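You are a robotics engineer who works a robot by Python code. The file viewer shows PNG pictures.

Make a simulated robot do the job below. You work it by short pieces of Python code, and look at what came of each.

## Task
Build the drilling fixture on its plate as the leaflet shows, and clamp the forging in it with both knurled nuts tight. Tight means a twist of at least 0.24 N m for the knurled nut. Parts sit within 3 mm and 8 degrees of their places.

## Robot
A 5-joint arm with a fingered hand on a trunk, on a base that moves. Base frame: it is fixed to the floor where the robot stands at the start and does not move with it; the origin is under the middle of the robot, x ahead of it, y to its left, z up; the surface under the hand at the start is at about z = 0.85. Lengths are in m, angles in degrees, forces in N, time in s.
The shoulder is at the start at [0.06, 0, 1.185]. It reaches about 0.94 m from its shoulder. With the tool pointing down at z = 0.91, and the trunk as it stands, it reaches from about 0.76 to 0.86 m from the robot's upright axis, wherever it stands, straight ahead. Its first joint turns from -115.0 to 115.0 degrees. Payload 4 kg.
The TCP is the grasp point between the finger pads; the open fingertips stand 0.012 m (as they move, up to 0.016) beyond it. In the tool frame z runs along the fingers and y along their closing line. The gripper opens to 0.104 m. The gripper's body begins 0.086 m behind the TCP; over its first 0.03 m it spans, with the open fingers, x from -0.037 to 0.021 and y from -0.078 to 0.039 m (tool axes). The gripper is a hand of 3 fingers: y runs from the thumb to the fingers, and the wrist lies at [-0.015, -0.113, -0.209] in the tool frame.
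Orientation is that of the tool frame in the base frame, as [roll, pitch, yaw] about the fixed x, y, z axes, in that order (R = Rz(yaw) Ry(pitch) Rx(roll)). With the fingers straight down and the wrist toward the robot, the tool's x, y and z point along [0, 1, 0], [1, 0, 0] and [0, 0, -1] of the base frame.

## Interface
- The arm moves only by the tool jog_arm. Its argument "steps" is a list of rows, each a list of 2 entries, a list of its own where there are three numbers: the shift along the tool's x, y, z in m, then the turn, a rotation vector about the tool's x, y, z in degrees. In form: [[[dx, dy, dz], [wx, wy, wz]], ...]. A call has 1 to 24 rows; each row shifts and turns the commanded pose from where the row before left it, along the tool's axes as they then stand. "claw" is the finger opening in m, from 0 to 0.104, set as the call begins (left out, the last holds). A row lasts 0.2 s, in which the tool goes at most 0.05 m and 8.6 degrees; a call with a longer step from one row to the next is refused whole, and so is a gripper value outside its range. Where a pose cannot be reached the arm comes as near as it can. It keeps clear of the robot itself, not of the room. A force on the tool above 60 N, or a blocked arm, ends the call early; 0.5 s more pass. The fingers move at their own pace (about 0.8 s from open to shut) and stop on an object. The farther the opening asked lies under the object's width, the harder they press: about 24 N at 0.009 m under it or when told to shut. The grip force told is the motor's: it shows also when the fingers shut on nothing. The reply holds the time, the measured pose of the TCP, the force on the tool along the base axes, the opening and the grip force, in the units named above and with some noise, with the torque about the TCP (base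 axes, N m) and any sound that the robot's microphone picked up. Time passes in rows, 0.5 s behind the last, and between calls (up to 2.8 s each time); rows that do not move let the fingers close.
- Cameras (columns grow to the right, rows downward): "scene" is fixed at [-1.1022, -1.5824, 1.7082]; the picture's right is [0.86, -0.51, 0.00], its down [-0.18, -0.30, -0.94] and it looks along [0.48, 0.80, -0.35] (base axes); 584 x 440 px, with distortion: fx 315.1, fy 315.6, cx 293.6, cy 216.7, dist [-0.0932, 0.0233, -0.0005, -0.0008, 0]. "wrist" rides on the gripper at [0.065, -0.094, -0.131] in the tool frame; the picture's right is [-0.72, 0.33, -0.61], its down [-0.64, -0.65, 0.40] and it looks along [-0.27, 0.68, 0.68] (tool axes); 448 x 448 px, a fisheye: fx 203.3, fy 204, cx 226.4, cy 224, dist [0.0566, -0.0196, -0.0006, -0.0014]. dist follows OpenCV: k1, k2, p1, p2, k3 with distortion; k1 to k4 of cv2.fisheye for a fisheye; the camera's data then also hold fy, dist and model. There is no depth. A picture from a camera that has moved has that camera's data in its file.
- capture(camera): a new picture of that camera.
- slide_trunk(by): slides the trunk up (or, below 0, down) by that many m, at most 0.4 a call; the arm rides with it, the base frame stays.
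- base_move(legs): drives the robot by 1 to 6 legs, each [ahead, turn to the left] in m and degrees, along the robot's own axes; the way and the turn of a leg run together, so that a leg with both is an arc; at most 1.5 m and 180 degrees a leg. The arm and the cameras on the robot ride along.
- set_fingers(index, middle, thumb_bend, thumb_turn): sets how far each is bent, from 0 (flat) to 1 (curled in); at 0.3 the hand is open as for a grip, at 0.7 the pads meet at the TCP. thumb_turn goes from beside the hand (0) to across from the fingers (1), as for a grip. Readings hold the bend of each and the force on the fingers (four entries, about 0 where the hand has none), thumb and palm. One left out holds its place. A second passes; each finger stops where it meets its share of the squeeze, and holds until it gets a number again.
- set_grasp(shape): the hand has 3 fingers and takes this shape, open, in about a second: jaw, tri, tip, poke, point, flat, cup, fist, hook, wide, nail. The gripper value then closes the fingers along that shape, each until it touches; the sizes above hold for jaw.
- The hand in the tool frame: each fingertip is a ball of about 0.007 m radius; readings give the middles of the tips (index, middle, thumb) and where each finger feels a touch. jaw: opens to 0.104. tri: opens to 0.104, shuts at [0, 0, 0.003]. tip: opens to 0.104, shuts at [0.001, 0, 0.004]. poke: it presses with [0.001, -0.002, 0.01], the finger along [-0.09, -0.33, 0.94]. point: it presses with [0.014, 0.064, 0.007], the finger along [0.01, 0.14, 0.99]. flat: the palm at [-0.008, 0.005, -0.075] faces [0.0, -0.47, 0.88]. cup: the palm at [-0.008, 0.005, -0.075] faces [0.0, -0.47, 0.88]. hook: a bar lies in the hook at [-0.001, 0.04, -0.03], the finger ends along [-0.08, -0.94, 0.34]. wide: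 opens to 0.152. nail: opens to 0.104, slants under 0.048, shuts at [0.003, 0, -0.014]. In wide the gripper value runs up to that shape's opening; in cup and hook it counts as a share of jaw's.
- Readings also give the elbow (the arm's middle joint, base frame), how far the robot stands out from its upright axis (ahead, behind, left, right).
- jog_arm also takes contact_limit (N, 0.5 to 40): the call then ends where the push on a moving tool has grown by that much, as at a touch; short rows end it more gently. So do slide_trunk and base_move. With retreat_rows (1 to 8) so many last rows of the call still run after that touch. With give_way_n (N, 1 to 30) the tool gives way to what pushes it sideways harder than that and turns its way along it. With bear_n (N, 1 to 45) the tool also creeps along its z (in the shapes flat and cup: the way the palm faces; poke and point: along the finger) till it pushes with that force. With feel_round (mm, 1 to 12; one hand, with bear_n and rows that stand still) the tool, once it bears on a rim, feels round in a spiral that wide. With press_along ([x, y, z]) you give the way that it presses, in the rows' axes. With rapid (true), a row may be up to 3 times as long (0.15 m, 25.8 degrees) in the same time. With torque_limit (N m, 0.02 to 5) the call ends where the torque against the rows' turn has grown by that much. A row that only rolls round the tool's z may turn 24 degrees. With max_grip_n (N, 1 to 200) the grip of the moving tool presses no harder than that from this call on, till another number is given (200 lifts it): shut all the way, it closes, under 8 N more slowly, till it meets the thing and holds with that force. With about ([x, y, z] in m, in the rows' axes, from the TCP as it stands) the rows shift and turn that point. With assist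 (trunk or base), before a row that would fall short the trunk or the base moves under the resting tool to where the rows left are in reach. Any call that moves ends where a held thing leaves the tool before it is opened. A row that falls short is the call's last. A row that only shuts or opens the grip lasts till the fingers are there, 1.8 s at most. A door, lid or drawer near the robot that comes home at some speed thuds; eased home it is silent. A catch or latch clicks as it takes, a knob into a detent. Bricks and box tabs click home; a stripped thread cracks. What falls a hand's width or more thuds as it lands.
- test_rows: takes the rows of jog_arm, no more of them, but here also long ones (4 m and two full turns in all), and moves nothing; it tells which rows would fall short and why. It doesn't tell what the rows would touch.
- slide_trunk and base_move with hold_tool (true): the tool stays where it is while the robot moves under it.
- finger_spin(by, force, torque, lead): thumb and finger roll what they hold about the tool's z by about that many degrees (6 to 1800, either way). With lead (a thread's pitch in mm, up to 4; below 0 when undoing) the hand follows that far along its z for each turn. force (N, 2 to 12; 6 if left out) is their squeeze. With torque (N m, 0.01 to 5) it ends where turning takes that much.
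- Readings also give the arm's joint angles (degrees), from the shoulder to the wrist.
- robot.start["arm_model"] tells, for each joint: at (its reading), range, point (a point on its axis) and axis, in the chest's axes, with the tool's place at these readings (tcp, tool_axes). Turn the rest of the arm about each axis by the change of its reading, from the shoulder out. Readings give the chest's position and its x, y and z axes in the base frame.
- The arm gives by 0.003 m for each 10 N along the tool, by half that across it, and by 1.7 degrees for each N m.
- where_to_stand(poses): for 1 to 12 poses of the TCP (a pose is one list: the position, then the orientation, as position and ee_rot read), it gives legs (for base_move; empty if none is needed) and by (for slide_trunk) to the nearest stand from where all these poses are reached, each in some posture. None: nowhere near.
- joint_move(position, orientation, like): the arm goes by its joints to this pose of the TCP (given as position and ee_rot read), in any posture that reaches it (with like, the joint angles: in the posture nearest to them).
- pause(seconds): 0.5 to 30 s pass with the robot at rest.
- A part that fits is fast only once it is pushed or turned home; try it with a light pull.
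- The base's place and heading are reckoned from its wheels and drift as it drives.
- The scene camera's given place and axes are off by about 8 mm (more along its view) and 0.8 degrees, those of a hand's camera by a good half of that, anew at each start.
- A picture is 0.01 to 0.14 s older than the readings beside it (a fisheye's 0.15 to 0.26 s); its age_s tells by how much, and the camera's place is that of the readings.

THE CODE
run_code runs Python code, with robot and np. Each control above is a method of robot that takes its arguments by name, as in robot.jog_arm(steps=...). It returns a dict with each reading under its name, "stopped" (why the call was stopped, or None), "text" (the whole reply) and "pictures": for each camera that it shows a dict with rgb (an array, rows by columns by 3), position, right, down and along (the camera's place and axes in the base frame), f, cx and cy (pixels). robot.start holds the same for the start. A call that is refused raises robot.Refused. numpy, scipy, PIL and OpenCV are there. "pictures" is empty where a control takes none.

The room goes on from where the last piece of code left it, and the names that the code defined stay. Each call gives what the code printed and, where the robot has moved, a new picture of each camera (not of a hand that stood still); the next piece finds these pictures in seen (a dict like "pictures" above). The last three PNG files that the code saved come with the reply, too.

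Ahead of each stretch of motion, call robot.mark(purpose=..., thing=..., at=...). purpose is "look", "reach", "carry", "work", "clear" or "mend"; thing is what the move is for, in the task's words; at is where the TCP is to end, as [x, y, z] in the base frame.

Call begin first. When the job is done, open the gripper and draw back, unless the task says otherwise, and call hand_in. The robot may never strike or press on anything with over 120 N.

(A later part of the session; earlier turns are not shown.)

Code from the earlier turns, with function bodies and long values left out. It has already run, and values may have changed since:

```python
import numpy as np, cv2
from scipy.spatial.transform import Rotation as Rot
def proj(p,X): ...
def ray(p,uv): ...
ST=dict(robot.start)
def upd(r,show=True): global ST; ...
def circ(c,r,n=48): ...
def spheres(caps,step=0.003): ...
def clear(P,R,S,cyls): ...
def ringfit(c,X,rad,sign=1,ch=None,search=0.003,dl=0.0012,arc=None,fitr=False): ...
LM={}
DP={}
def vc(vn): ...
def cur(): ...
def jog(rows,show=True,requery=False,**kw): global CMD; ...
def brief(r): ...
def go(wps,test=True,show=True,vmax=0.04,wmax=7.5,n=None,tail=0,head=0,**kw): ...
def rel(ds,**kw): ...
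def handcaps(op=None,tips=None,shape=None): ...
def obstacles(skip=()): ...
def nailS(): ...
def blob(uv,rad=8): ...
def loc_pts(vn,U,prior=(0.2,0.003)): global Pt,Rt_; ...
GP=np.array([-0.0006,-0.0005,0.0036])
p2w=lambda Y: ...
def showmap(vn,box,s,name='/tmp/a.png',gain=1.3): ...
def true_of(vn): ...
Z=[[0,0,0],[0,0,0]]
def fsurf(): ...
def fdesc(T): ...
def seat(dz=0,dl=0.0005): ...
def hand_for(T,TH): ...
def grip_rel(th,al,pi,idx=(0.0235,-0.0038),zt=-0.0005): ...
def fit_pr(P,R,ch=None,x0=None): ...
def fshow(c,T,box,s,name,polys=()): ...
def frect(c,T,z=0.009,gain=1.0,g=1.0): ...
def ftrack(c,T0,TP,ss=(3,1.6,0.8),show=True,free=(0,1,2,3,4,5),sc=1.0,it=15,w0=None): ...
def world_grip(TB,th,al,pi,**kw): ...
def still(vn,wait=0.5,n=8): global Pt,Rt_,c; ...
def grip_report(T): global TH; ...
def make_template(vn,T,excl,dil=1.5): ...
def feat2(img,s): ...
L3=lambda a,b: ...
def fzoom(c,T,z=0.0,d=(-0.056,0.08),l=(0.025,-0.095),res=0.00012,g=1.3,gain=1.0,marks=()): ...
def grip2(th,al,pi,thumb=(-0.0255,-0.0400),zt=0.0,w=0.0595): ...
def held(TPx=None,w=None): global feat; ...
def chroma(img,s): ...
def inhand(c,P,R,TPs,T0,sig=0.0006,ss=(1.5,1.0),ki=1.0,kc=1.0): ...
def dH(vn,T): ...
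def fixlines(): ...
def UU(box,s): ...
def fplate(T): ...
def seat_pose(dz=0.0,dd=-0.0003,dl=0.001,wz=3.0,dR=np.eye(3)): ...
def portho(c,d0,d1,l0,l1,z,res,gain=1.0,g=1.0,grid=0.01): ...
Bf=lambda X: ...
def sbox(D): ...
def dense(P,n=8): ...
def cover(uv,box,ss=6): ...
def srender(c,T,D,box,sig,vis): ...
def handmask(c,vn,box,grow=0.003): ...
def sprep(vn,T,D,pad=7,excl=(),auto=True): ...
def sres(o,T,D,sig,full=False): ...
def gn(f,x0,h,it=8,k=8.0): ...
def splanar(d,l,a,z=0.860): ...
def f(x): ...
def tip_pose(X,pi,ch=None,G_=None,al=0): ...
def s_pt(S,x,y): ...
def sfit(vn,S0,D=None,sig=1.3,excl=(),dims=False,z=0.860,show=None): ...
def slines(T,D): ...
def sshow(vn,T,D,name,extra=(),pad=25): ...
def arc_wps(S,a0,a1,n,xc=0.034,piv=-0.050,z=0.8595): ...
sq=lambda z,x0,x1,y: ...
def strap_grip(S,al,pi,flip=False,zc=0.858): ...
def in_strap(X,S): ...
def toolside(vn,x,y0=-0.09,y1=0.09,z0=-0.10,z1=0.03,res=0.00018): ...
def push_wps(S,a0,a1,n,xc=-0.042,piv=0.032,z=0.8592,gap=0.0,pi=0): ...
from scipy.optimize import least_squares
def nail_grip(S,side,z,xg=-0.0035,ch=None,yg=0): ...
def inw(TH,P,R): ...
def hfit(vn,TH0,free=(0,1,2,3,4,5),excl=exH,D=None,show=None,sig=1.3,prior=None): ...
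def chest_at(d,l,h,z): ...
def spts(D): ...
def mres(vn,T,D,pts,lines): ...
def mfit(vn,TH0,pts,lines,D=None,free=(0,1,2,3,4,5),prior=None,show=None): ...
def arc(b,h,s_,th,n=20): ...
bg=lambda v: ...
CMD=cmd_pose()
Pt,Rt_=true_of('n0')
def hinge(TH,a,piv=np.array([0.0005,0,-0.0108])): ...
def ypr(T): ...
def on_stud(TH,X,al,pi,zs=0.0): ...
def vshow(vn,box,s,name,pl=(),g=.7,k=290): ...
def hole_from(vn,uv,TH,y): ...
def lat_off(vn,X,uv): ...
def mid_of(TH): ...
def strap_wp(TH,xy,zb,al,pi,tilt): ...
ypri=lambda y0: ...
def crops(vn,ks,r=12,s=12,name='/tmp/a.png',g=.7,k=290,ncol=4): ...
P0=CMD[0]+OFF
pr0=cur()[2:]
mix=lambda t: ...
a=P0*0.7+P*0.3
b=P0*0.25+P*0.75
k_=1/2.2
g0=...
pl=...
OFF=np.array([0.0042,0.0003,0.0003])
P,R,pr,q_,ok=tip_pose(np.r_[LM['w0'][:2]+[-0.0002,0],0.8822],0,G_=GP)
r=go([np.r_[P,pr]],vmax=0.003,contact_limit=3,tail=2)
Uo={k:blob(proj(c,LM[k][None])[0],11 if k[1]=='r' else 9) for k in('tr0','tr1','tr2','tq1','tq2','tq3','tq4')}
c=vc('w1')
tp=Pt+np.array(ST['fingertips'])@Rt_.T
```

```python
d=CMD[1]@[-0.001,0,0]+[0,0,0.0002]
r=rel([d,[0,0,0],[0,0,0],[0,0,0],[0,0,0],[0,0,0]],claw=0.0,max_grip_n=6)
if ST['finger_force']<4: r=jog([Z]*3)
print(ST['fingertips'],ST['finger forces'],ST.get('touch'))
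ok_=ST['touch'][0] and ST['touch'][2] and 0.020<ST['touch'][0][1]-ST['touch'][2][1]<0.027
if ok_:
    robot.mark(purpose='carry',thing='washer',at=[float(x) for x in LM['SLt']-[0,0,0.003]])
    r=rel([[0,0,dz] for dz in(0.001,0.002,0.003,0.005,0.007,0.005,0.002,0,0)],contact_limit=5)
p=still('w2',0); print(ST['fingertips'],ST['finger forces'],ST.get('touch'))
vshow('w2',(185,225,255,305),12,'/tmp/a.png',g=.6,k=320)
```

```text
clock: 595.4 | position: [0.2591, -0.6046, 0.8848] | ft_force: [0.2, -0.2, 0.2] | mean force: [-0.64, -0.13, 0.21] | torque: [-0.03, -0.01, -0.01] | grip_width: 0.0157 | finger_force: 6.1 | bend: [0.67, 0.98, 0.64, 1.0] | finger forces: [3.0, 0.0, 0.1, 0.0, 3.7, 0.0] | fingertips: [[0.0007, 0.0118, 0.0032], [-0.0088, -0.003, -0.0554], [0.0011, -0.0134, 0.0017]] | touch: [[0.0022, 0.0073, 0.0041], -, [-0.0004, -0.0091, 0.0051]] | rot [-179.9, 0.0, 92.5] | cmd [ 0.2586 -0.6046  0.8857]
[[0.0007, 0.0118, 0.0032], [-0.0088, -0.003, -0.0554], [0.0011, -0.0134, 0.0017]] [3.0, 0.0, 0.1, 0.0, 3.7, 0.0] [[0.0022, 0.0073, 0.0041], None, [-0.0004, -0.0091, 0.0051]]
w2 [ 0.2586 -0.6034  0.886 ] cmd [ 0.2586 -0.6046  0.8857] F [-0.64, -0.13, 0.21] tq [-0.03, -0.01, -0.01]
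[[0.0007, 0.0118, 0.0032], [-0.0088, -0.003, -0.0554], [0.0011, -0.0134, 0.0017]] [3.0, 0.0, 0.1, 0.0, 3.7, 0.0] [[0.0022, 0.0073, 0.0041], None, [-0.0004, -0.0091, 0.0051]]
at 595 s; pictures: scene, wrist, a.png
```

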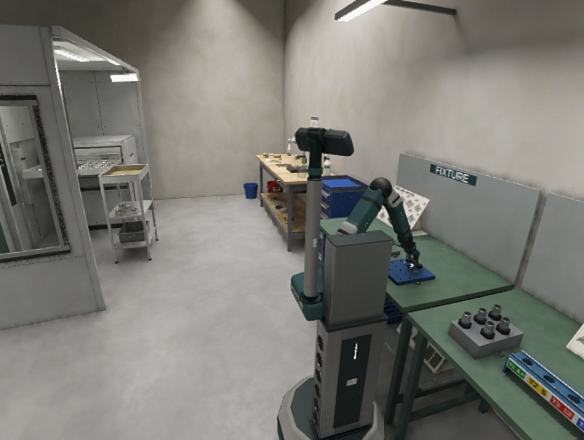

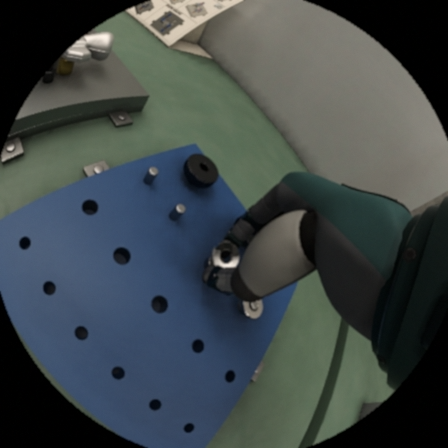

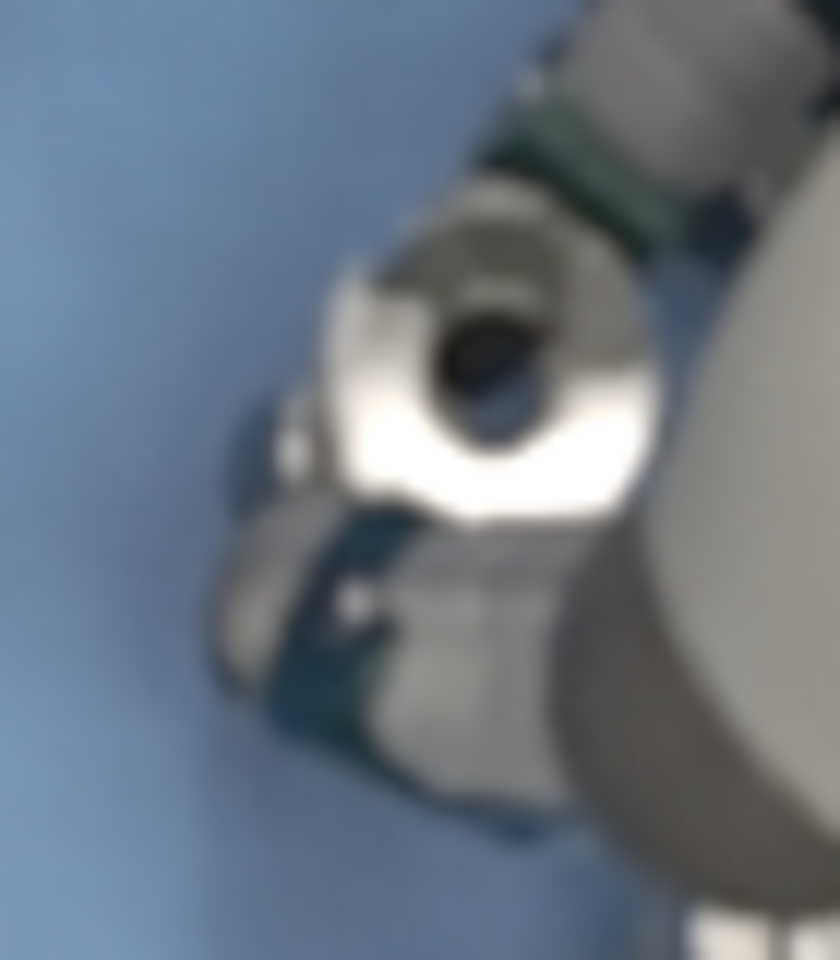

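```python
p=still('w3',0,n=16); DP['w3']=DP['w1'].copy(); c=vc('w3'); I=c['rgbf']@np.array([.3,.5,1.])
Uo={k:blob(proj(c,LM[k][None])[0],11 if k[1]=='r' else 9) for k in('tr0','tr1','tr2','tq1','tq2','tq3','tq4')}
loc_pts('w3',Uo,prior=(0.2,0.005)); c=vc('w3')
bx=(195,230,250,290); s=16
vshow('w3',bx,s,'/tmp/a.png',g=.8,k=260)
vshow('w1',bx,s,'/tmp/b.png',g=.8,k=260)
tp=Pt+np.array(ST['fingertips'])@Rt_.T; print((tp-LM['w0'])@Rt_, tp[:,2])
vshow('w3',bx,s,'/tmp/c.png',[(circ(LM['w0']+[0,0,dz],0.012),col) for dz,col in((0,(255,255,0)),(0.005,(255,0,0)),(0.010,(0,255,0)),(0.015,(0,255,255)))]+[(circ(LM['w0']+[0,0,0.004],0.004),(255,0,255))],g=.8,k=260)
```

```text
w3 [ 0.2586 -0.6034  0.886 ] cmd [ 0.2586 -0.6046  0.8857] F [-0.64, -0.13, 0.21] tq [-0.03, -0.01, -0.01]
[0.47 0.37 0.12 0.05 0.14 0.16 0.16] [ 0.09 -0.02 -0.02] [ 3.1 -0.4 -0.8] true [ 0.2617 -0.6038  0.8852] OFF [ 3.1  0.8 -0.5]
[[ 0.0008  0.011   0.0013]
 [-0.0087 -0.0038 -0.0573]
 [ 0.0012 -0.0142 -0.0002]] [0.8819 0.9406 0.8835]
at 595 s; pictures: a.png, b.png, c.png
```

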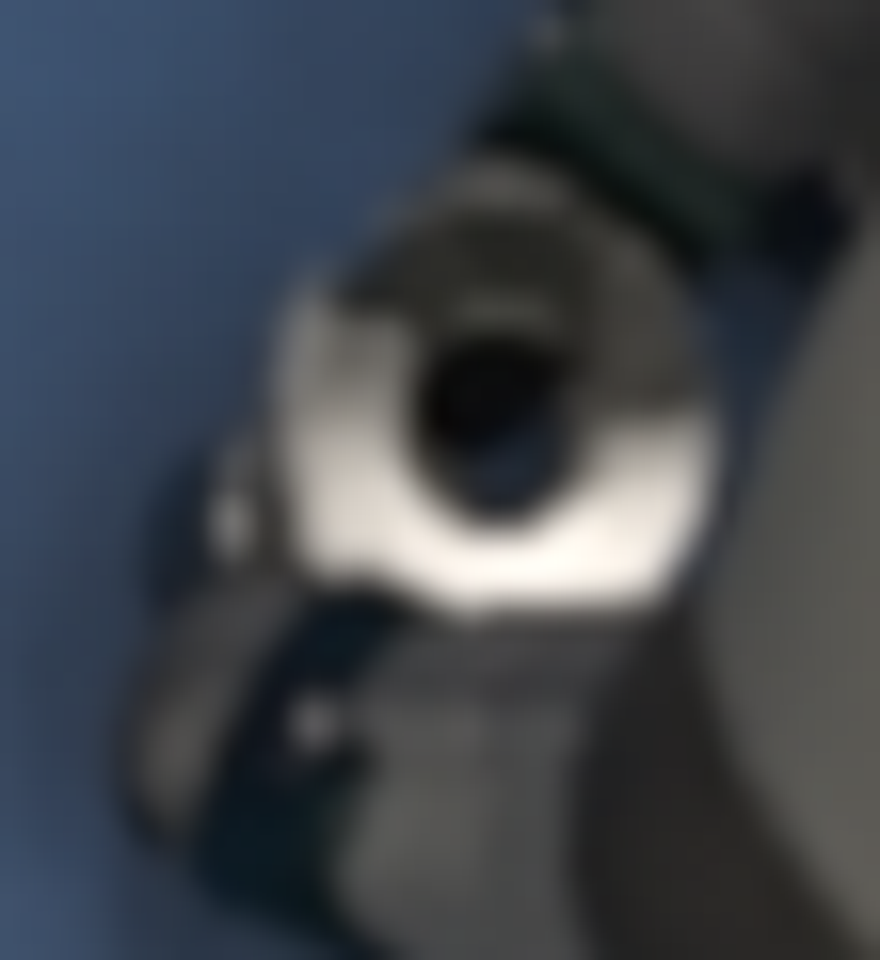

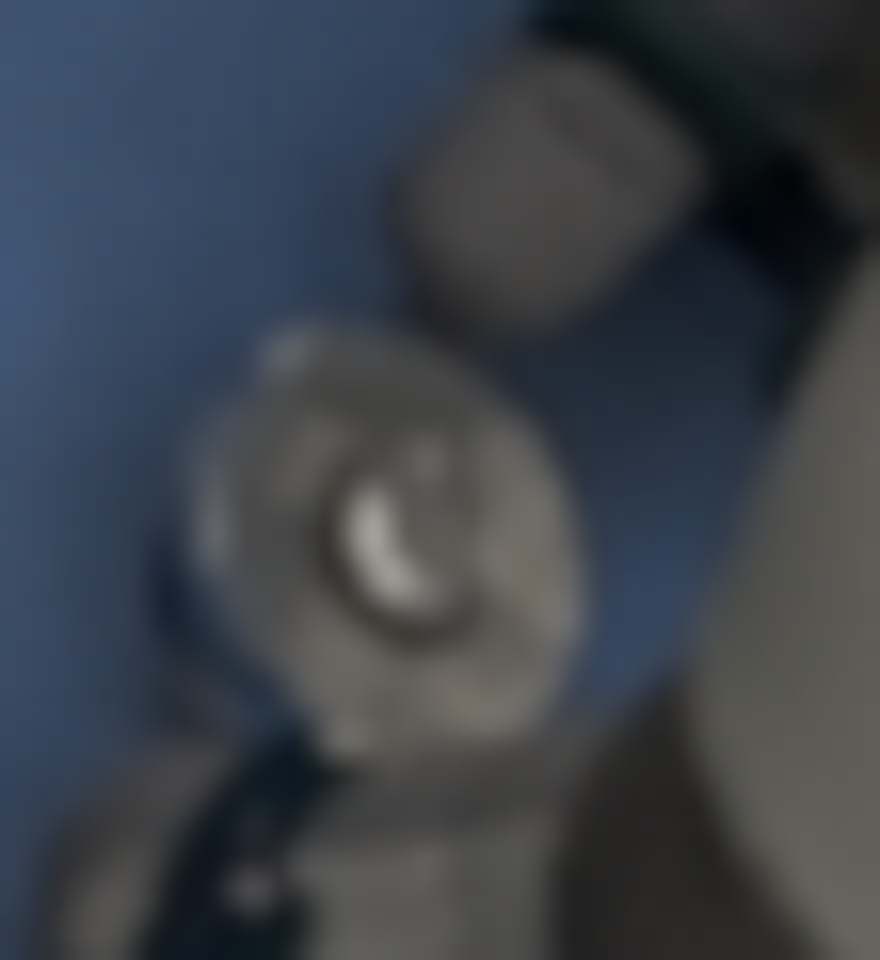

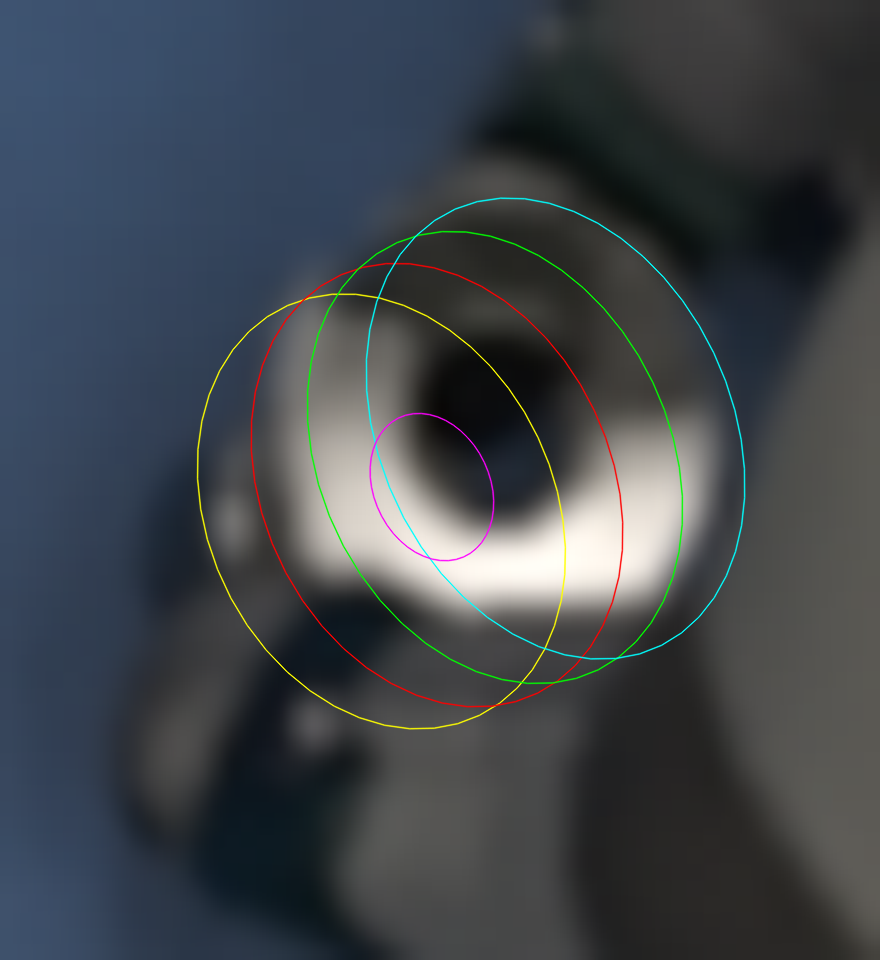

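```python
U=UU(bx,s)
def ring_res(c,C,n,r_,uvs):
    D=ray(c,np.array(uvs)); t=((C-c['position'])@n)/(D@n); X=c['position']+D*t[:,None]; return np.linalg.norm(X-C,axis=1)-r_
def nvec(a,b): return Rot.from_euler('xy',[a,b],degrees=True).apply([0,0,1.])
# size check on the untouched washer first
c1=vc('w1'); o1=[U(*v) for v in((330,325),(440,352),(530,430),(585,570),(560,700),(225,480),(250,395),(480,760))]; i1=[U(*v) for v in((318,520),(410,648),(480,610),(350,440))]
f=lambda x:np.r_[ring_res(c1,np.r_[x[:2],0.8833],np.array([0,0,1.]),x[2],o1),ring_res(c1,np.r_[x[:2],0.8833],np.array([0,0,1.]),x[3],i1)]*1e3
o=least_squares(f,np.r_[LM['w0'][:2],.012,.005],x_scale=1e-3); print((o.x[:2]-LM['w0'][:2])*1e3,o.x[2:],o.fun.round(2))
o3=[U(*v) for v in((274,400),(495,152),(722,440),(690,545),(312,265),(680,285),(590,185),(400,195))]; i3=[U(*v) for v in((408,400),(500,528),(585,430),(500,298),(435,490),(565,490))]
for a0,b0 in((0,0),(0,-30),(0,-70),(-40,-40),(40,0)):
    f=lambda x:np.r_[ring_res(c,x[:3],nvec(*x[3:5]),o.x[2],o3),ring_res(c,x[:3],nvec(*x[3:5]),o.x[3],i3)]*1e3
    r_=least_squares(f,np.r_[LM['w0']+[0,0,0.01],a0,b0],x_scale=[1e-3]*3+[1,1]); print('centre rel pedestal (tool axes)',((r_.x[:3]-LM['w0'])@Rt_*1e3).round(1),'normal',(nvec(*r_.x[3:5])@Rt_).round(2),r_.fun.round(1))
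print('view dir',(ray(c,U(497,413))[0]@Rt_).round(2))
```

```text
[ 0.1649 -0.6365] [0.012  0.0059] [ 0.4  -0.31 -0.22  0.11  0.31 -0.31 -0.13  0.15 -0.05 -0.02 -0.32  0.39]
centre rel pedestal (tool axes) [  3.4  -1.4 -14.9] normal [ 0.04 -0.34 -0.94] [ 0.2  0.5  0.4  0.5  0.1 -0.2  0.2 -0.4 -0.7  0.2 -1.2 -0.6 -0.2 -0.5]
centre rel pedestal (tool axes) [  3.4  -1.4 -14.9] normal [ 0.04 -0.34 -0.94] [ 0.2  0.5  0.4  0.5  0.1 -0.2  0.2 -0.4 -0.7  0.2 -1.2 -0.6 -0.2 -0.5]
centre rel pedestal (tool axes) [  3.6  -1.4 -14.4] normal [ 0.57 -0.74 -0.36] [ 0.5  0.5  0.2  0.2  0.2 -0.2  0.2 -0.5 -1.1  0.2 -0.8 -0.5 -0.4 -0.3]
centre rel pedestal (tool axes) [  3.6  -1.4 -14.4] normal [ 0.57 -0.74 -0.36] [ 0.5  0.5  0.2  0.2  0.2 -0.2  0.2 -0.5 -1.1  0.2 -0.8 -0.5 -0.4 -0.3]
centre rel pedestal (tool axes) [  3.4  -1.4 -14.9] normal [ 0.04 -0.34 -0.94] [ 0.2  0.5  0.4  0.5  0.1 -0.2  0.2 -0.4 -0.7  0.2 -1.2 -0.6 -0.2 -0.5]
view dir [-0.36  0.57  0.74]
at 595 s; pictures: none, as the robot has not moved
```

```python
robot.mark(purpose='mend',thing='washer',at=[float(x) for x in CMD[0]])
d=CMD[1]@[-0.0012,0.0005,0]
r=rel([d,[0,0,0],[0,0,0]],claw=0.018)
p=still('w4',0); DP['w4']=DP['w3'].copy(); print(ST['fingertips'],ST['finger forces'],ST.get('touch'))
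vshow('w4',bx,s,'/tmp/a.png',[(circ(LM['w0']+[0,0,dz],0.012),col) for dz,col in((0,(255,255,0)),(0.005,(255,0,0)),(0.010,(0,255,0)))]+[(circ(LM['w0']+[0,0,0.004],0.004),(255,0,255))],g=.8,k=260)
```

```text
clock: 596.1 | position: [0.2596, -0.6047, 0.8862] | ft_force: [-0.9, 1.5, 0.7] | mean force: [-0.61, 0.37, 0.57] | torque: [0.05, 0.03, 0.02] | grip_width: 0.0168 | finger_force: 0.0 | bend: [0.65, 0.98, 0.64, 1.0] | finger forces: [0.1, 0.0, 0.0, 0.1, 0.8, 0.1] | fingertips: [[0.0013, 0.0135, 0.0026], [-0.0088, -0.003, -0.0554], [0.0012, -0.0156, 0.0021]] | touch: [-, -, [0.0018, -0.0087, 0.005]] | rot [-179.9, 0.1, 92.4] | cmd [ 0.2592 -0.6058  0.8857]
w4 [ 0.2588 -0.6048  0.886 ] cmd [ 0.2592 -0.6058  0.8857] F [-0.61, 0.37, 0.57] tq [0.05, 0.03, 0.02]
[[0.0013, 0.0135, 0.0026], [-0.0088, -0.003, -0.0554], [0.0012, -0.0156, 0.0021]] [0.1, 0.0, 0.0, 0.1, 0.8, 0.1] [None, None, [0.0018, -0.0087, 0.005]]
at 596 s; pictures: scene, wrist, a.png
```

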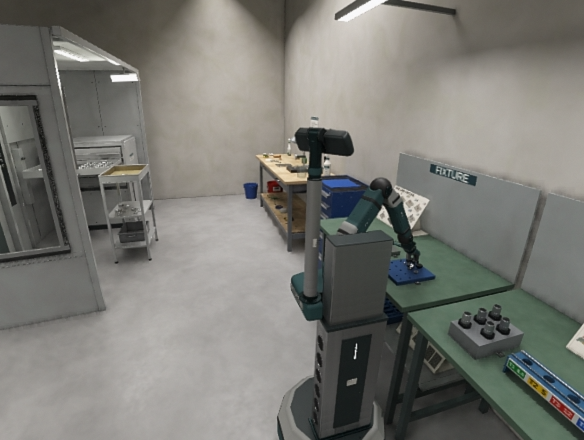

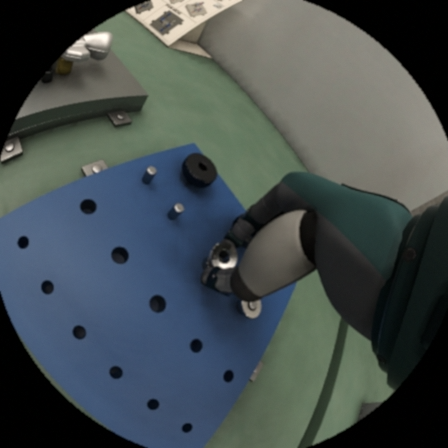

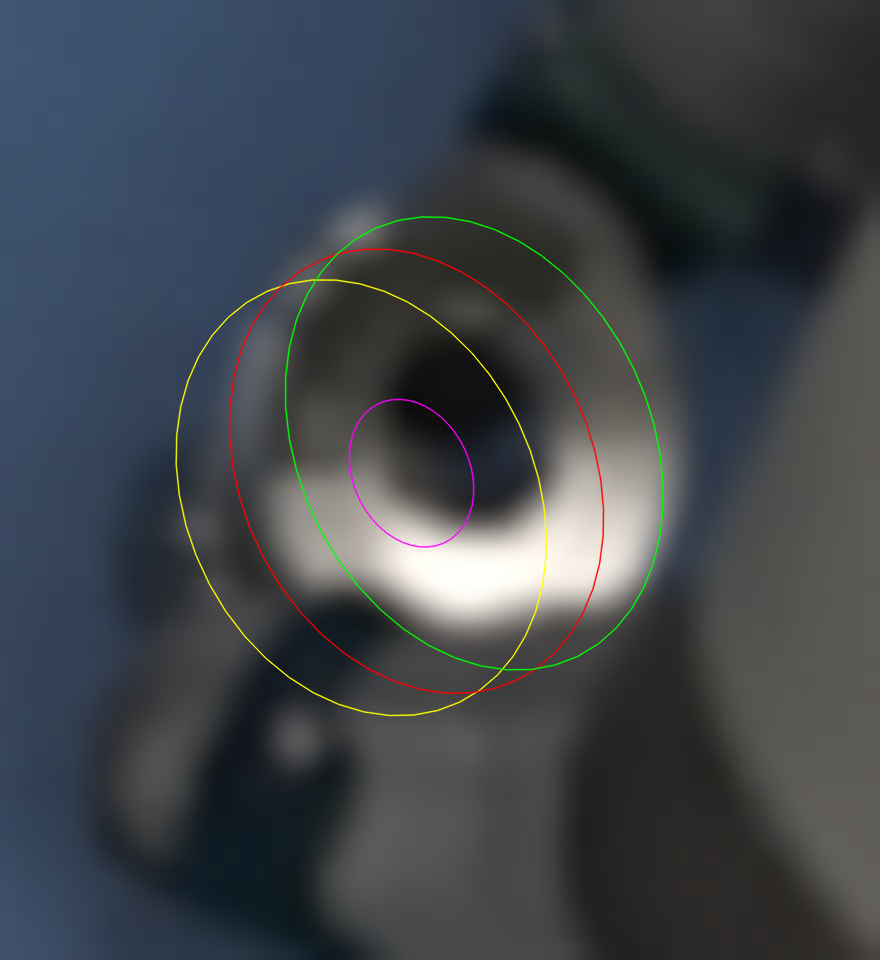

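```python
r=jog([Z],claw=0.0215)
r=jog([Z],claw=0.025)
r=jog([Z]*2,claw=0.031)
p=still('w5',0); DP['w5']=DP['w3'].copy(); print(ST['fingertips'],ST['finger forces'],ST.get('touch'))
vshow('w5',bx,s,'/tmp/a.png',[(circ(LM['w0']+[0,0,dz],0.012),col) for dz,col in((0,(255,255,0)),(0.005,(255,0,0)))]+[(circ(LM['w0']+[0,0,0.004],0.004),(255,0,255))],g=.8,k=260)
```

```text
clock: 597.1 | position: [0.2597, -0.6048, 0.8859] | ft_force: [-0.1, -0.2, 0.2] | mean force: [0.24, 0.0, -0.11] | torque: [0.02, -0.02, -0.01] | grip_width: 0.0207 | finger_force: 0.1 | bend: [0.62, 0.95, 0.62, 1.0] | finger forces: [0.1, 0.0, 0.0, 0.0, 0.0, 0.0] | fingertips: [[-0.0005, 0.0169, 0.004], [-0.0077, -0.0042, -0.0509], [-0.0002, -0.0186, 0.0036]] | rot [-179.9, 0.1, 92.4] | cmd [ 0.2592 -0.6058  0.8857]
clock: 597.8 | position: [0.2597, -0.6047, 0.886] | ft_force: [0.1, 0.8, -0.3] | mean force: [0.19, -0.14, -0.15] | torque: [0.0, -0.01, 0.02] | grip_width: 0.0222 | finger_force: 0.1 | bend: [0.6, 0.93, 0.61, 1.0] | finger forces: [0.0, 0.1, 0.1, 0.0, 0.0, 0.0] | fingertips: [[0.0002, 0.0188, 0.0044], [-0.0082, -0.004, -0.047], [-0.0001, -0.0197, 0.0031]] | rot [-179.9, 0.1, 92.4] | cmd [ 0.2592 -0.6058  0.8857]
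clock: 598.8 | position: [0.2597, -0.6048, 0.886] | ft_force: [0.2, 0.1, 0.2] | mean force: [-0.07, -0.1, 0.05] | torque: [-0.04, 0.0, 0.01] | grip_width: 0.0293 | finger_force: 0.1 | bend: [0.57, 0.93, 0.59, 1.0] | finger forces: [0.0, 0.0, 0.0, 0.0, 0.0, 0.0] | fingertips: [[-0.0005, 0.0223, 0.0037], [-0.0082, -0.004, -0.047], [-0.0005, -0.023, 0.0027]] | rot [-179.9, 0.1, 92.4] | cmd [ 0.2592 -0.6058  0.8857]
w5 [ 0.2589 -0.6049  0.8858] cmd [ 0.2592 -0.6058  0.8857] F [-0.07, -0.1, 0.05] tq [-0.04, 0.0, 0.01]
[[-0.0005, 0.0223, 0.0037], [-0.0082, -0.004, -0.047], [-0.0005, -0.023, 0.0027]] [0.0, 0.0, 0.0, 0.0, 0.0, 0.0] [None, None, [0.0018, -0.0087, 0.005]]
at 599 s; pictures: scene, wrist, a.png
```

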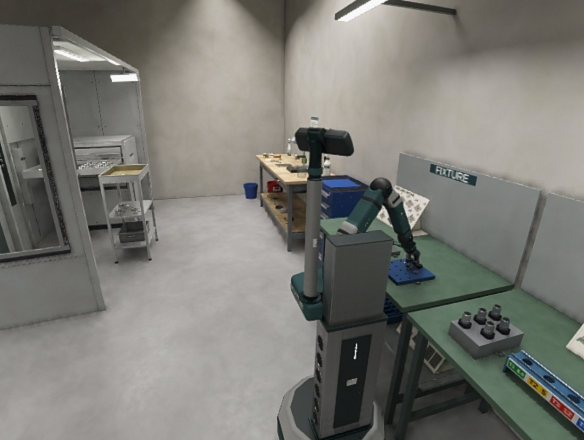

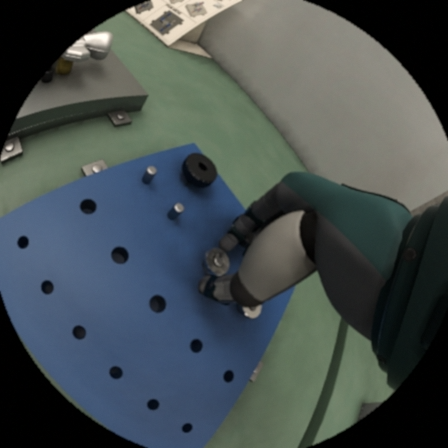

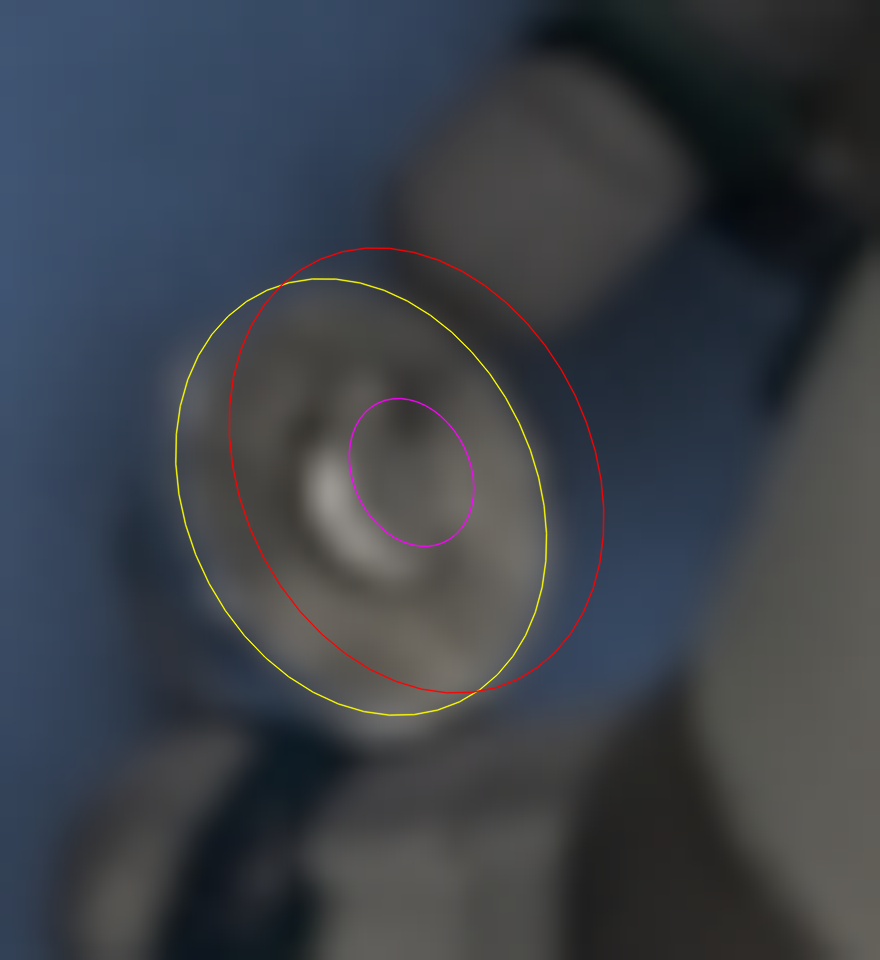

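```python
OFF=np.array([0.0034,0.0007,-0.0003])
NW=np.array([0.0022,-0.0012,-0.0141+0.0047])   # washer's middle in the nail pinch
def nail_caps(op):
    ti=np.array([0.002,op/2+0.0068,-0.0134]); tt=np.array([0.002,-op/2-0.008,-0.0148]); old=ST['fingertips']; ST['fingertips']=[ti,old[1],tt]; S=nailS(); ST['fingertips']=old; return S
for al in(0,-4,-7,-10):
    P,R,pr,q_,ok=tip_pose(np.r_[LM['w0'][:2],0.8818],0,G_=NW,al=al); print(al,P,clear(P,R,nail_caps(0.031),obstacles(('w0',))))
AL=-7
P,R,pr,q_,ok=tip_pose(np.r_[LM['w0'][:2],0.8818],0,G_=NW,al=AL)
robot.mark(purpose='mend',thing='washer',at=[float(x) for x in P])
r=go([np.r_[CMD[0]+OFF+[0,0,0.011],cur()[2:]],np.r_[P[:2],0.908,pr]],vmax=0.012,wmax=4)
r=upd(robot.set_grasp(shape='nail'),False); brief(r)
r=go([np.r_[P[:2],0.896,pr]],vmax=0.002,claw=0.031,max_grip_n=20,contact_limit=4)
print(ST['fingertips'])
r=go([np.r_[P,pr]],vmax=0.003,contact_limit=3,tail=2)
p=still('w6',0); DP['w6']=DP['w3'].copy(); c=vc('w6'); I=c['rgbf']@np.array([.3,.5,1.])
def tray_loc(vn,ks=('tr0','tr1','tr2','tq1','tq2','tq3','tq4','tq5')):
    global I,c
    DP[vn]=np.r_[0,0,0,0.0033,0,-0.0007]
    for i in range(2):
        c=vc(vn); I=c['rgbf']@np.array([.3,.5,1.]); Uo={}
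        for k in ks:
            uv=proj(c,LM[k][None])[0]
            if np.hypot(*(uv-[226,224]))<228 and 13<uv.min() and uv.max()<434: Uo[k]=blob(uv,12 if k[1]=='r' else 9)
        loc_pts(vn,Uo,prior=(0.2,0.005))
    c=vc(vn)
tray_loc('w6')
tp=Pt+np.array(ST['fingertips'])@Rt_.T; print(ST['fingertips'],(tp-LM['w0'])@Rt_, tp[:,2])
vshow('w6',(190,215,270,305),10,'/tmp/a.png',[(circ(LM['w0'],0.012),(255,255,0))]+[(circ(t,0.007),(255,0,0)) for t in tp[[0,2]]],g=.6,k=320)
```

```text
0 [ 0.2638 -0.6061  0.8724] (np.float64(-0.0034121337289957105), 'n1')
-4 [ 0.2641 -0.6066  0.8726] (np.float64(0.00013442527600509777), 'n1')
-7 [ 0.2644 -0.6069  0.8727] (np.float64(0.003060918577913161), 'n1')
-10 [ 0.2647 -0.6072  0.8729] (np.float64(0.006075427166616338), 'n1')
clock: 600.4 | position: [0.261, -0.6079, 0.9087] | ft_force: [-0.7, 0.0, 0.4] | torque: [0.03, -0.03, 0.01] | grip_width: 0.0293 | finger_force: 0.1 | bend: [0.57, 0.93, 0.59, 1.0] | finger forces: [0.0, 0.0, 0.0, 0.0, 0.0, 0.1] | fingertips: [[0.0001, 0.0233, 0.0036], [-0.0082, -0.004, -0.047], [-0.0005, -0.023, 0.0027]] | rot [180.0, 7.0, 101.9] | cmd [ 0.261  -0.6076  0.9083]
clock: 601.3 | position: [0.2609, -0.6077, 0.9086] | ft_force: [-0.9, -1.4, 0.0] | torque: [-0.01, 0.02, 0.03] | grip_width: 0.0976 | finger_force: 0.0 | bend: [0.31, 0.93, 0.33, 0.97] | finger forces: [0.0, 0.2, 0.0, 0.0, 0.1, 0.1] | fingertips: [[0.0004, 0.0577, 0.0022], [-0.0082, -0.004, -0.047], [0.0001, -0.0587, 0.0024]] | rot [-179.9, 6.9, 101.9] | cmd [ 0.261  -0.6076  0.9083]
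clock: 603.2 | position: [0.2607, -0.6067, 0.8962] | ft_force: [-0.8, 0.1, 0.9] | torque: [0.0, -0.01, 0.01] | grip_width: 0.0293 | finger_force: 0.0 | bend: [0.71, 0.94, 0.5, 1.0] | finger forces: [0.1, 0.1, 0.1, 0.1, 0.0, 0.0] | fingertips: [[0.0014, 0.0205, -0.0159], [-0.0089, -0.0036, -0.0487], [0.0021, -0.022, -0.0164]] | rot [-179.9, 6.9, 101.9] | cmd [ 0.261  -0.6076  0.8963]
[[0.0014, 0.0205, -0.0159], [-0.0089, -0.0036, -0.0487], [0.0021, -0.022, -0.0164]]
clock: 605.5 | position: [0.2606, -0.6076, 0.8724] | ft_force: [-0.4, 0.0, 0.1] | mean force: [-0.16, -0.43, 0.05] | torque: [0.01, 0.01, -0.01] | grip_width: 0.0314 | finger_force: 0.0 | bend: [0.7, 0.93, 0.5, 1.0] | finger forces: [0.1, 0.0, 0.0, 0.1, 0.0, 0.1] | fingertips: [[0.0023, 0.0233, -0.0134], [-0.0094, -0.0043, -0.0472], [0.0026, -0.0227, -0.0152]] | rot [-179.9, 6.9, 101.9] | cmd [ 0.261  -0.6076  0.873 ]
w6 [ 0.2613 -0.6083  0.8733] cmd [ 0.261  -0.6076  0.873 ] F [-0.16, -0.43, 0.05] tq [0.01, 0.01, -0.01]
[0.5  0.05 0.21 0.14 1.62 0.44 0.09 0.15] [ 0.17 -0.16  0.05] [ 2.5  0.7 -1.2] true [ 0.2638 -0.6075  0.8722] OFF [ 2.9  0.1 -0.9]
[0.52 0.04 0.2  0.13 1.8  0.44 0.09 0.15] [ 0.17 -0.16  0.05] [ 2.5  0.7 -1.2] true [ 0.2638 -0.6075  0.8722] OFF [ 2.9  0.1 -0.9]
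[[0.0023, 0.0233, -0.0134], [-0.0094, -0.0043, -0.0472], [0.0026, -0.0227, -0.0152]] [[-0.0002  0.0239 -0.0019]
 [-0.0119 -0.0038 -0.0357]
 [ 0.0001 -0.0222 -0.0037]] [0.8852 0.9201 0.8869]
at 605 s; pictures: scene, wrist, a.png
```

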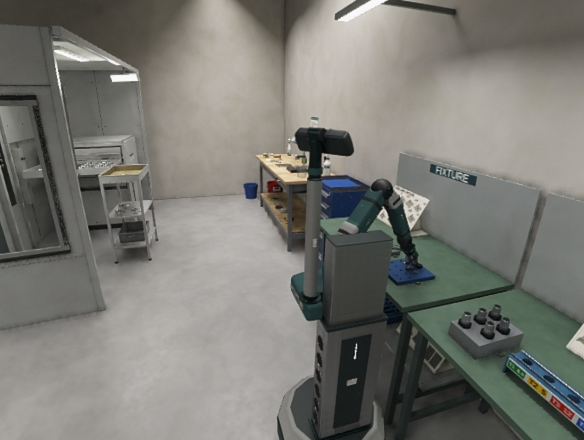

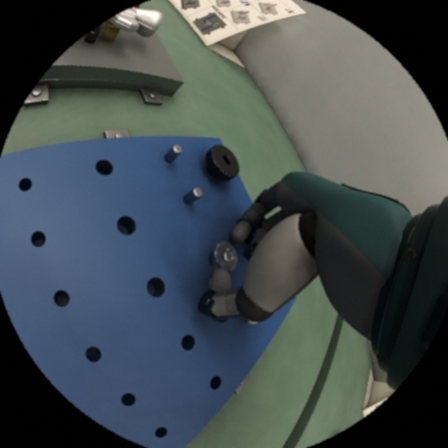

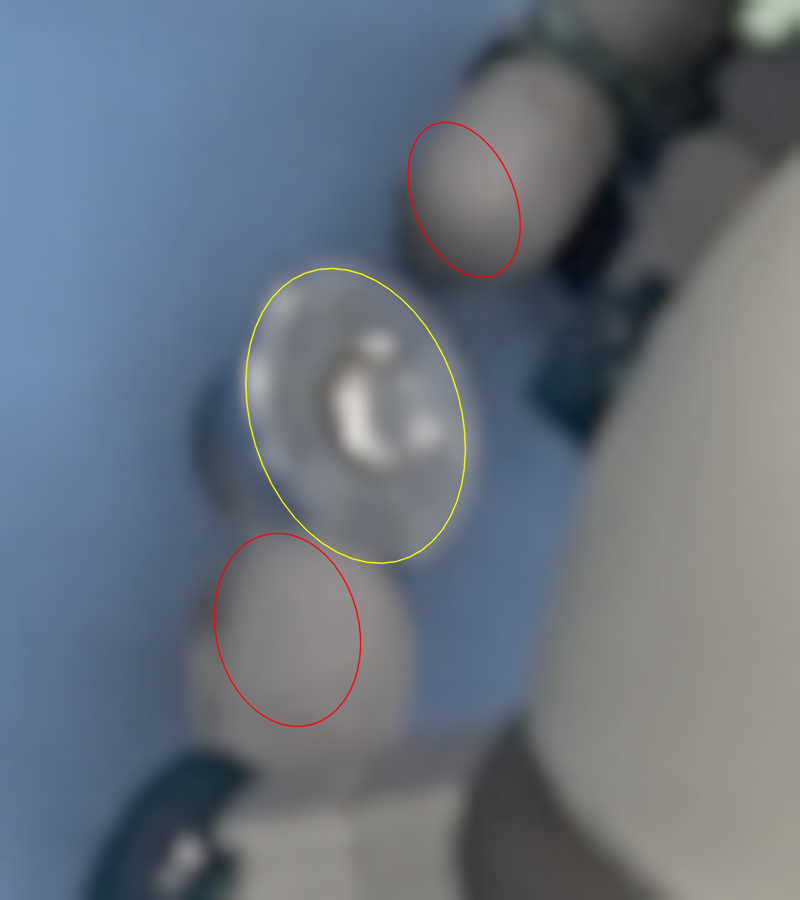

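```python
d=CMD[1]@[-0.0003,-0.0005,0]+[0,0,0.0013]
r=rel([d]+[[0,0,0]]*5,claw=0.0,max_grip_n=5)
if ST['finger_force']<3.5: r=jog([Z]*3)
print(ST['fingertips'],ST['finger forces'],ST.get('touch'))
p=still('w7',0); tray_loc('w7',('tr0','tr1','tr2','tq1','tq3','tq4','tq5'))
vshow('w7',(190,215,270,305),10,'/tmp/a.png',[(circ(LM['w0'],0.012),(255,255,0))],g=.6,k=320)
```

```text
clock: 607.1 | position: [0.2607, -0.6082, 0.8743] | ft_force: [-0.4, 0.3, 3.3] | mean force: [-0.39, -0.19, 1.79] | torque: [0.0, 0.05, -0.02] | grip_width: 0.0174 | finger_force: 5.0 | bend: [0.73, 0.98, 0.5, 1.0] | finger forces: [6.1, 0.0, 0.0, 0.1, 7.0, 0.0] | fingertips: [[0.0029, 0.0149, -0.0142], [-0.0092, -0.0044, -0.0542], [0.0017, -0.0187, -0.0147]] | touch: [[0.0018, 0.0111, -0.0086], -, [0.002, -0.0129, -0.0084]] | rot [180.0, 6.9, 101.9] | cmd [ 0.2605 -0.608   0.8744]
[[0.0029, 0.0149, -0.0142], [-0.0092, -0.0044, -0.0542], [0.0017, -0.0187, -0.0147]] [6.1, 0.0, 0.0, 0.1, 7.0, 0.0] [[0.0018, 0.0111, -0.0086], None, [0.002, -0.0129, -0.0084]]
w7 [ 0.2615 -0.608   0.8748] cmd [ 0.2605 -0.608   0.8744] F [-0.39, -0.19, 1.79] tq [0.0, 0.05, -0.02]
[0.37 0.09 0.2  0.3  0.32 0.05 0.15] [ 0.07 -0.09  0.05] [ 2.  -0.3  0.2] true [ 0.2634 -0.6083  0.8749] OFF [ 2.9 -0.2  0.6]
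[0.37 0.08 0.19 0.38 0.3  0.04 0.15] [ 0.07 -0.1   0.06] [ 2.  -0.3  0.2] true [ 0.2634 -0.6083  0.875 ] OFF [ 2.9 -0.2  0.6]
at 607 s; pictures: scene, wrist, a.png
```

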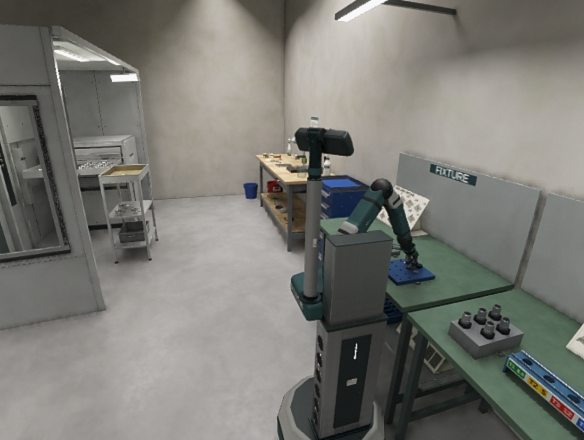

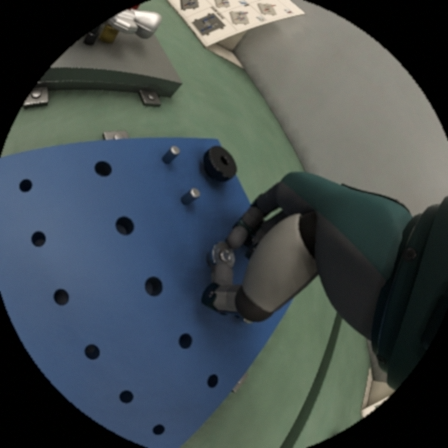

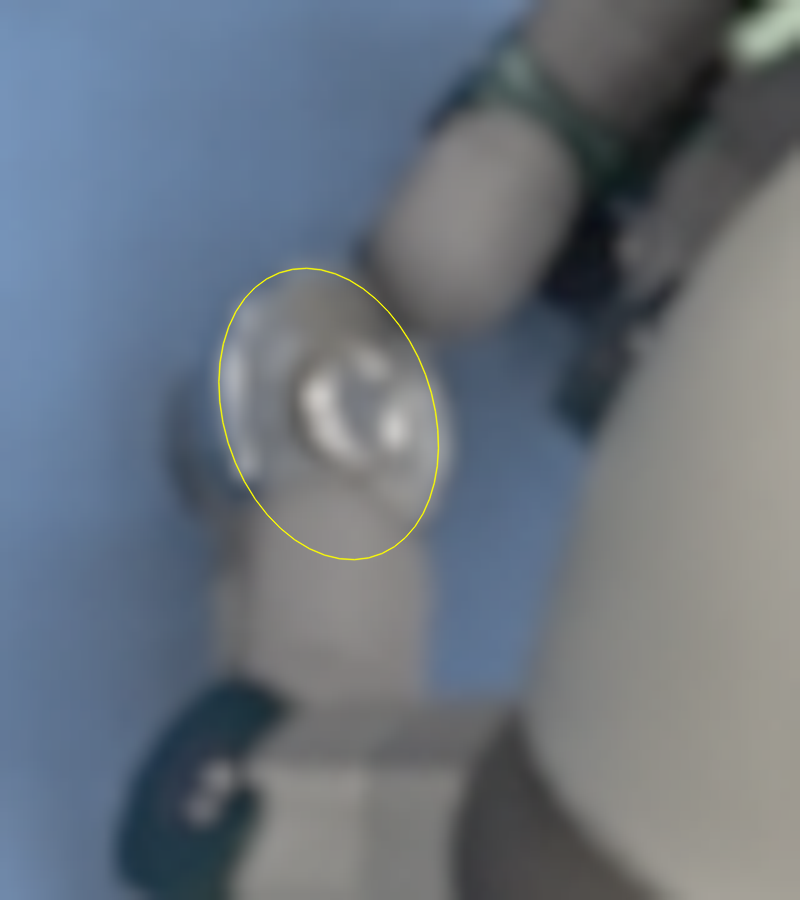

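```python
robot.mark(purpose='carry',thing='washer',at=[float(x) for x in LM['SLt']-[0,0,0.018]])
r=rel([[0,0,dz] for dz in(0.001,0.002,0.004,0.006,0.008,0.006,0.003,0,0,0)])
p=still('w8',0); print(ST['fingertips'],ST['finger forces'],ST.get('touch'))
bx=(195,228,255,290); s=15
vshow('w8',bx,s,'/tmp/a.png',g=.6,k=320)
```

```text
clock: 609.2 | position: [0.2613, -0.6068, 0.9037] | ft_force: [-0.2, 0.3, -0.2] | mean force: [0.11, 0.02, -0.03] | torque: [-0.02, 0.04, 0.02] | grip_width: 0.0168 | finger_force: 5.6 | bend: [0.73, 1.0, 0.5, 1.0] | finger forces: [4.7, 0.1, 0.0, 0.1, 5.0, 0.1] | fingertips: [[0.0029, 0.0149, -0.0142], [-0.0075, -0.003, -0.0571], [0.0022, -0.0181, -0.0143]] | touch: [[0.0006, 0.0106, -0.0076], -, [0.0019, -0.0132, -0.0076]] | rot [-179.9, 6.9, 101.9] | cmd [ 0.2605 -0.608   0.9044]
w8 [ 0.261  -0.607   0.9042] cmd [ 0.2605 -0.608   0.9044] F [0.11, 0.02, -0.03] tq [-0.02, 0.04, 0.02]
[[0.0029, 0.0149, -0.0142], [-0.0075, -0.003, -0.0571], [0.0022, -0.0181, -0.0143]] [4.7, 0.1, 0.0, 0.1, 5.0, 0.1] [[0.0006, 0.0106, -0.0076], None, [0.0019, -0.0132, -0.0076]]
at 609 s; pictures: scene, wrist, a.png
```

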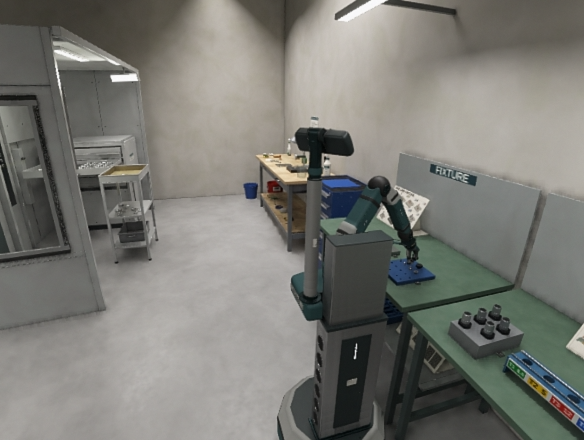

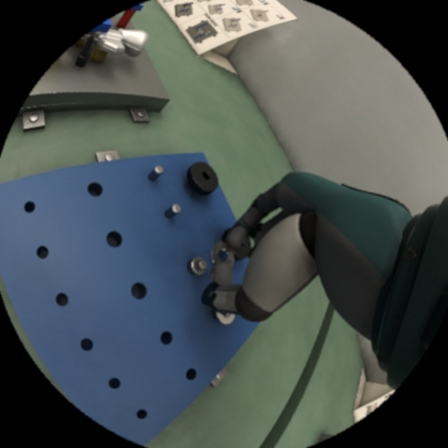

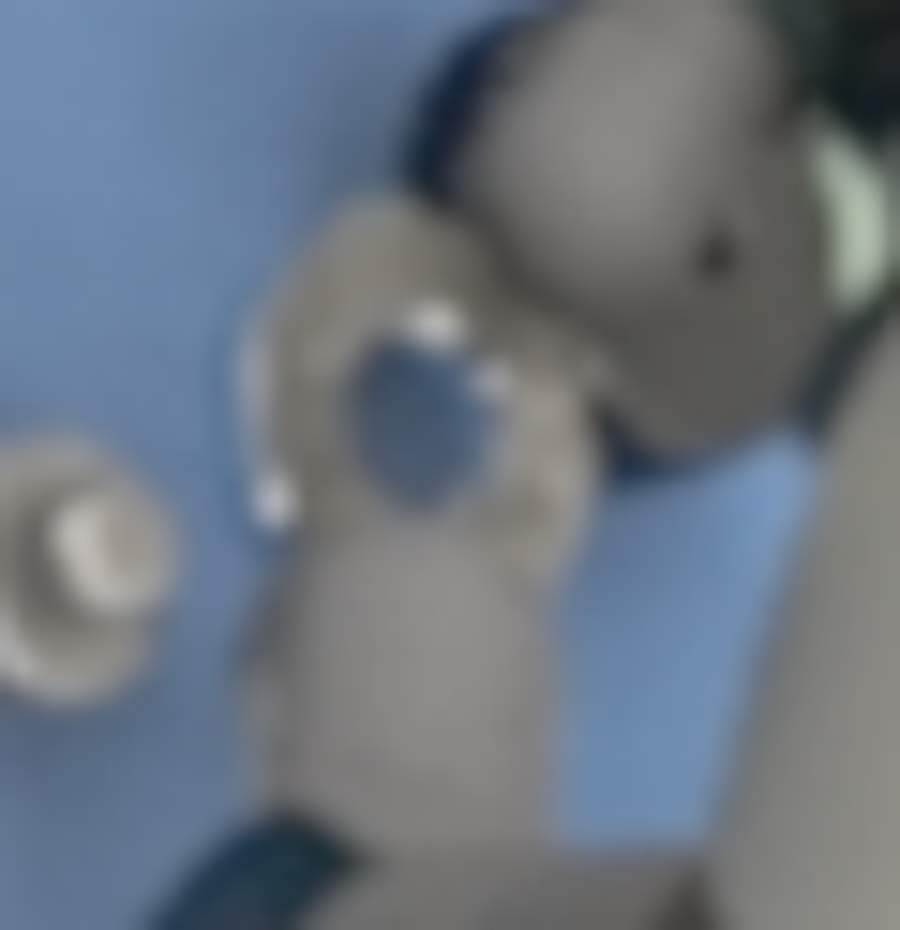

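```python
U=UU(bx,s)
def tool_pt(vn,uv,ax,val):
    c=vc(vn); P,R=true_of(vn); o=R.T@(c['position']-P); d=R.T@ray(c,uv)[0]; return o+d*(val-o[ax])/d[ax]
print(tool_pt('w8',U(420,425),1,-0.0013),tool_pt('w8',U(420,425),2,-0.0076))
WC=(tool_pt('w8',U(420,425),1,-0.0013)+tool_pt('w8',U(420,425),2,-0.0076))/2
SLs=np.r_[p2w([0.0412,0.0696]),0.9455]; SRs=np.r_[p2w([-0.0423,-0.0544]),0.9455]
P0=CMD[0]+OFF; pr0=cur()[2:]
P,R,pr,q_,ok=tip_pose(SLs+[0,0,0.0065],0,G_=WC,al=-4); print(P,q_.round(1),ok)
OFF=np.array([0.0022,0.0,-0.0003])
a=P0*0.92+P*0.08; a[2]=0.935; b=P0*0.6+P*0.4; b[2]=0.962; d=P0*0.12+P*0.88; d[2]=0.963
r=go([np.r_[a,pr0],np.r_[b,pr],np.r_[d,pr],np.r_[P,pr]],vmax=0.04,tail=3)
p=still('w9',0); print(ST['fingertips'],ST['finger forces'],ST.get('touch'))
vshow('w9',(0,60,300,448),2.5,'/tmp/b.png',fixlines(),g=.8,k=270)
vshow('w9',(180,215,260,305),11,'/tmp/a.png',[(circ(SLs,0.0045),(255,0,255)),(circ(SLs-[0,0,0.0145],0.0045),(255,0,255))],g=.7,k=290)
```

```text
[ 0.0042 -0.0013 -0.01  ] [ 0.0031  0.0005 -0.0076]
[ 0.3659 -0.2198  0.9435] [44.2 61.5  0.  47.7  0.  33.6 -6.6] True
clock: 613.1 | position: [0.3633, -0.2195, 0.9434] | ft_force: [0.0, 0.3, 1.0] | mean force: [0.13, -0.19, -0.44] | torque: [0.02, 0.01, 0.03] | grip_width: 0.0168 | finger_force: 4.9 | bend: [0.73, 1.0, 0.5, 1.0] | finger forces: [4.5, 0.0, 0.1, 0.0, 4.5, 0.0] | fingertips: [[0.0029, 0.0149, -0.0142], [-0.0075, -0.003, -0.0571], [0.0019, -0.0179, -0.015]] | touch: [[0.0014, 0.0109, -0.0072], -, [0.0023, -0.0123, -0.007]] | rot [179.9, 3.8, 127.1] | cmd [ 0.3637 -0.2198  0.9438]
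w9 [ 0.3639 -0.2197  0.9447] cmd [ 0.3637 -0.2198  0.9438] F [0.13, -0.19, -0.44] tq [0.02, 0.01, 0.03]
[[0.0029, 0.0149, -0.0142], [-0.0075, -0.003, -0.0571], [0.0019, -0.0179, -0.015]] [4.5, 0.0, 0.1, 0.0, 4.5, 0.0] [[0.0014, 0.0109, -0.0072], None, [0.0023, -0.0123, -0.007]]
at 613 s; pictures: scene, wrist, b.png, a.png
```

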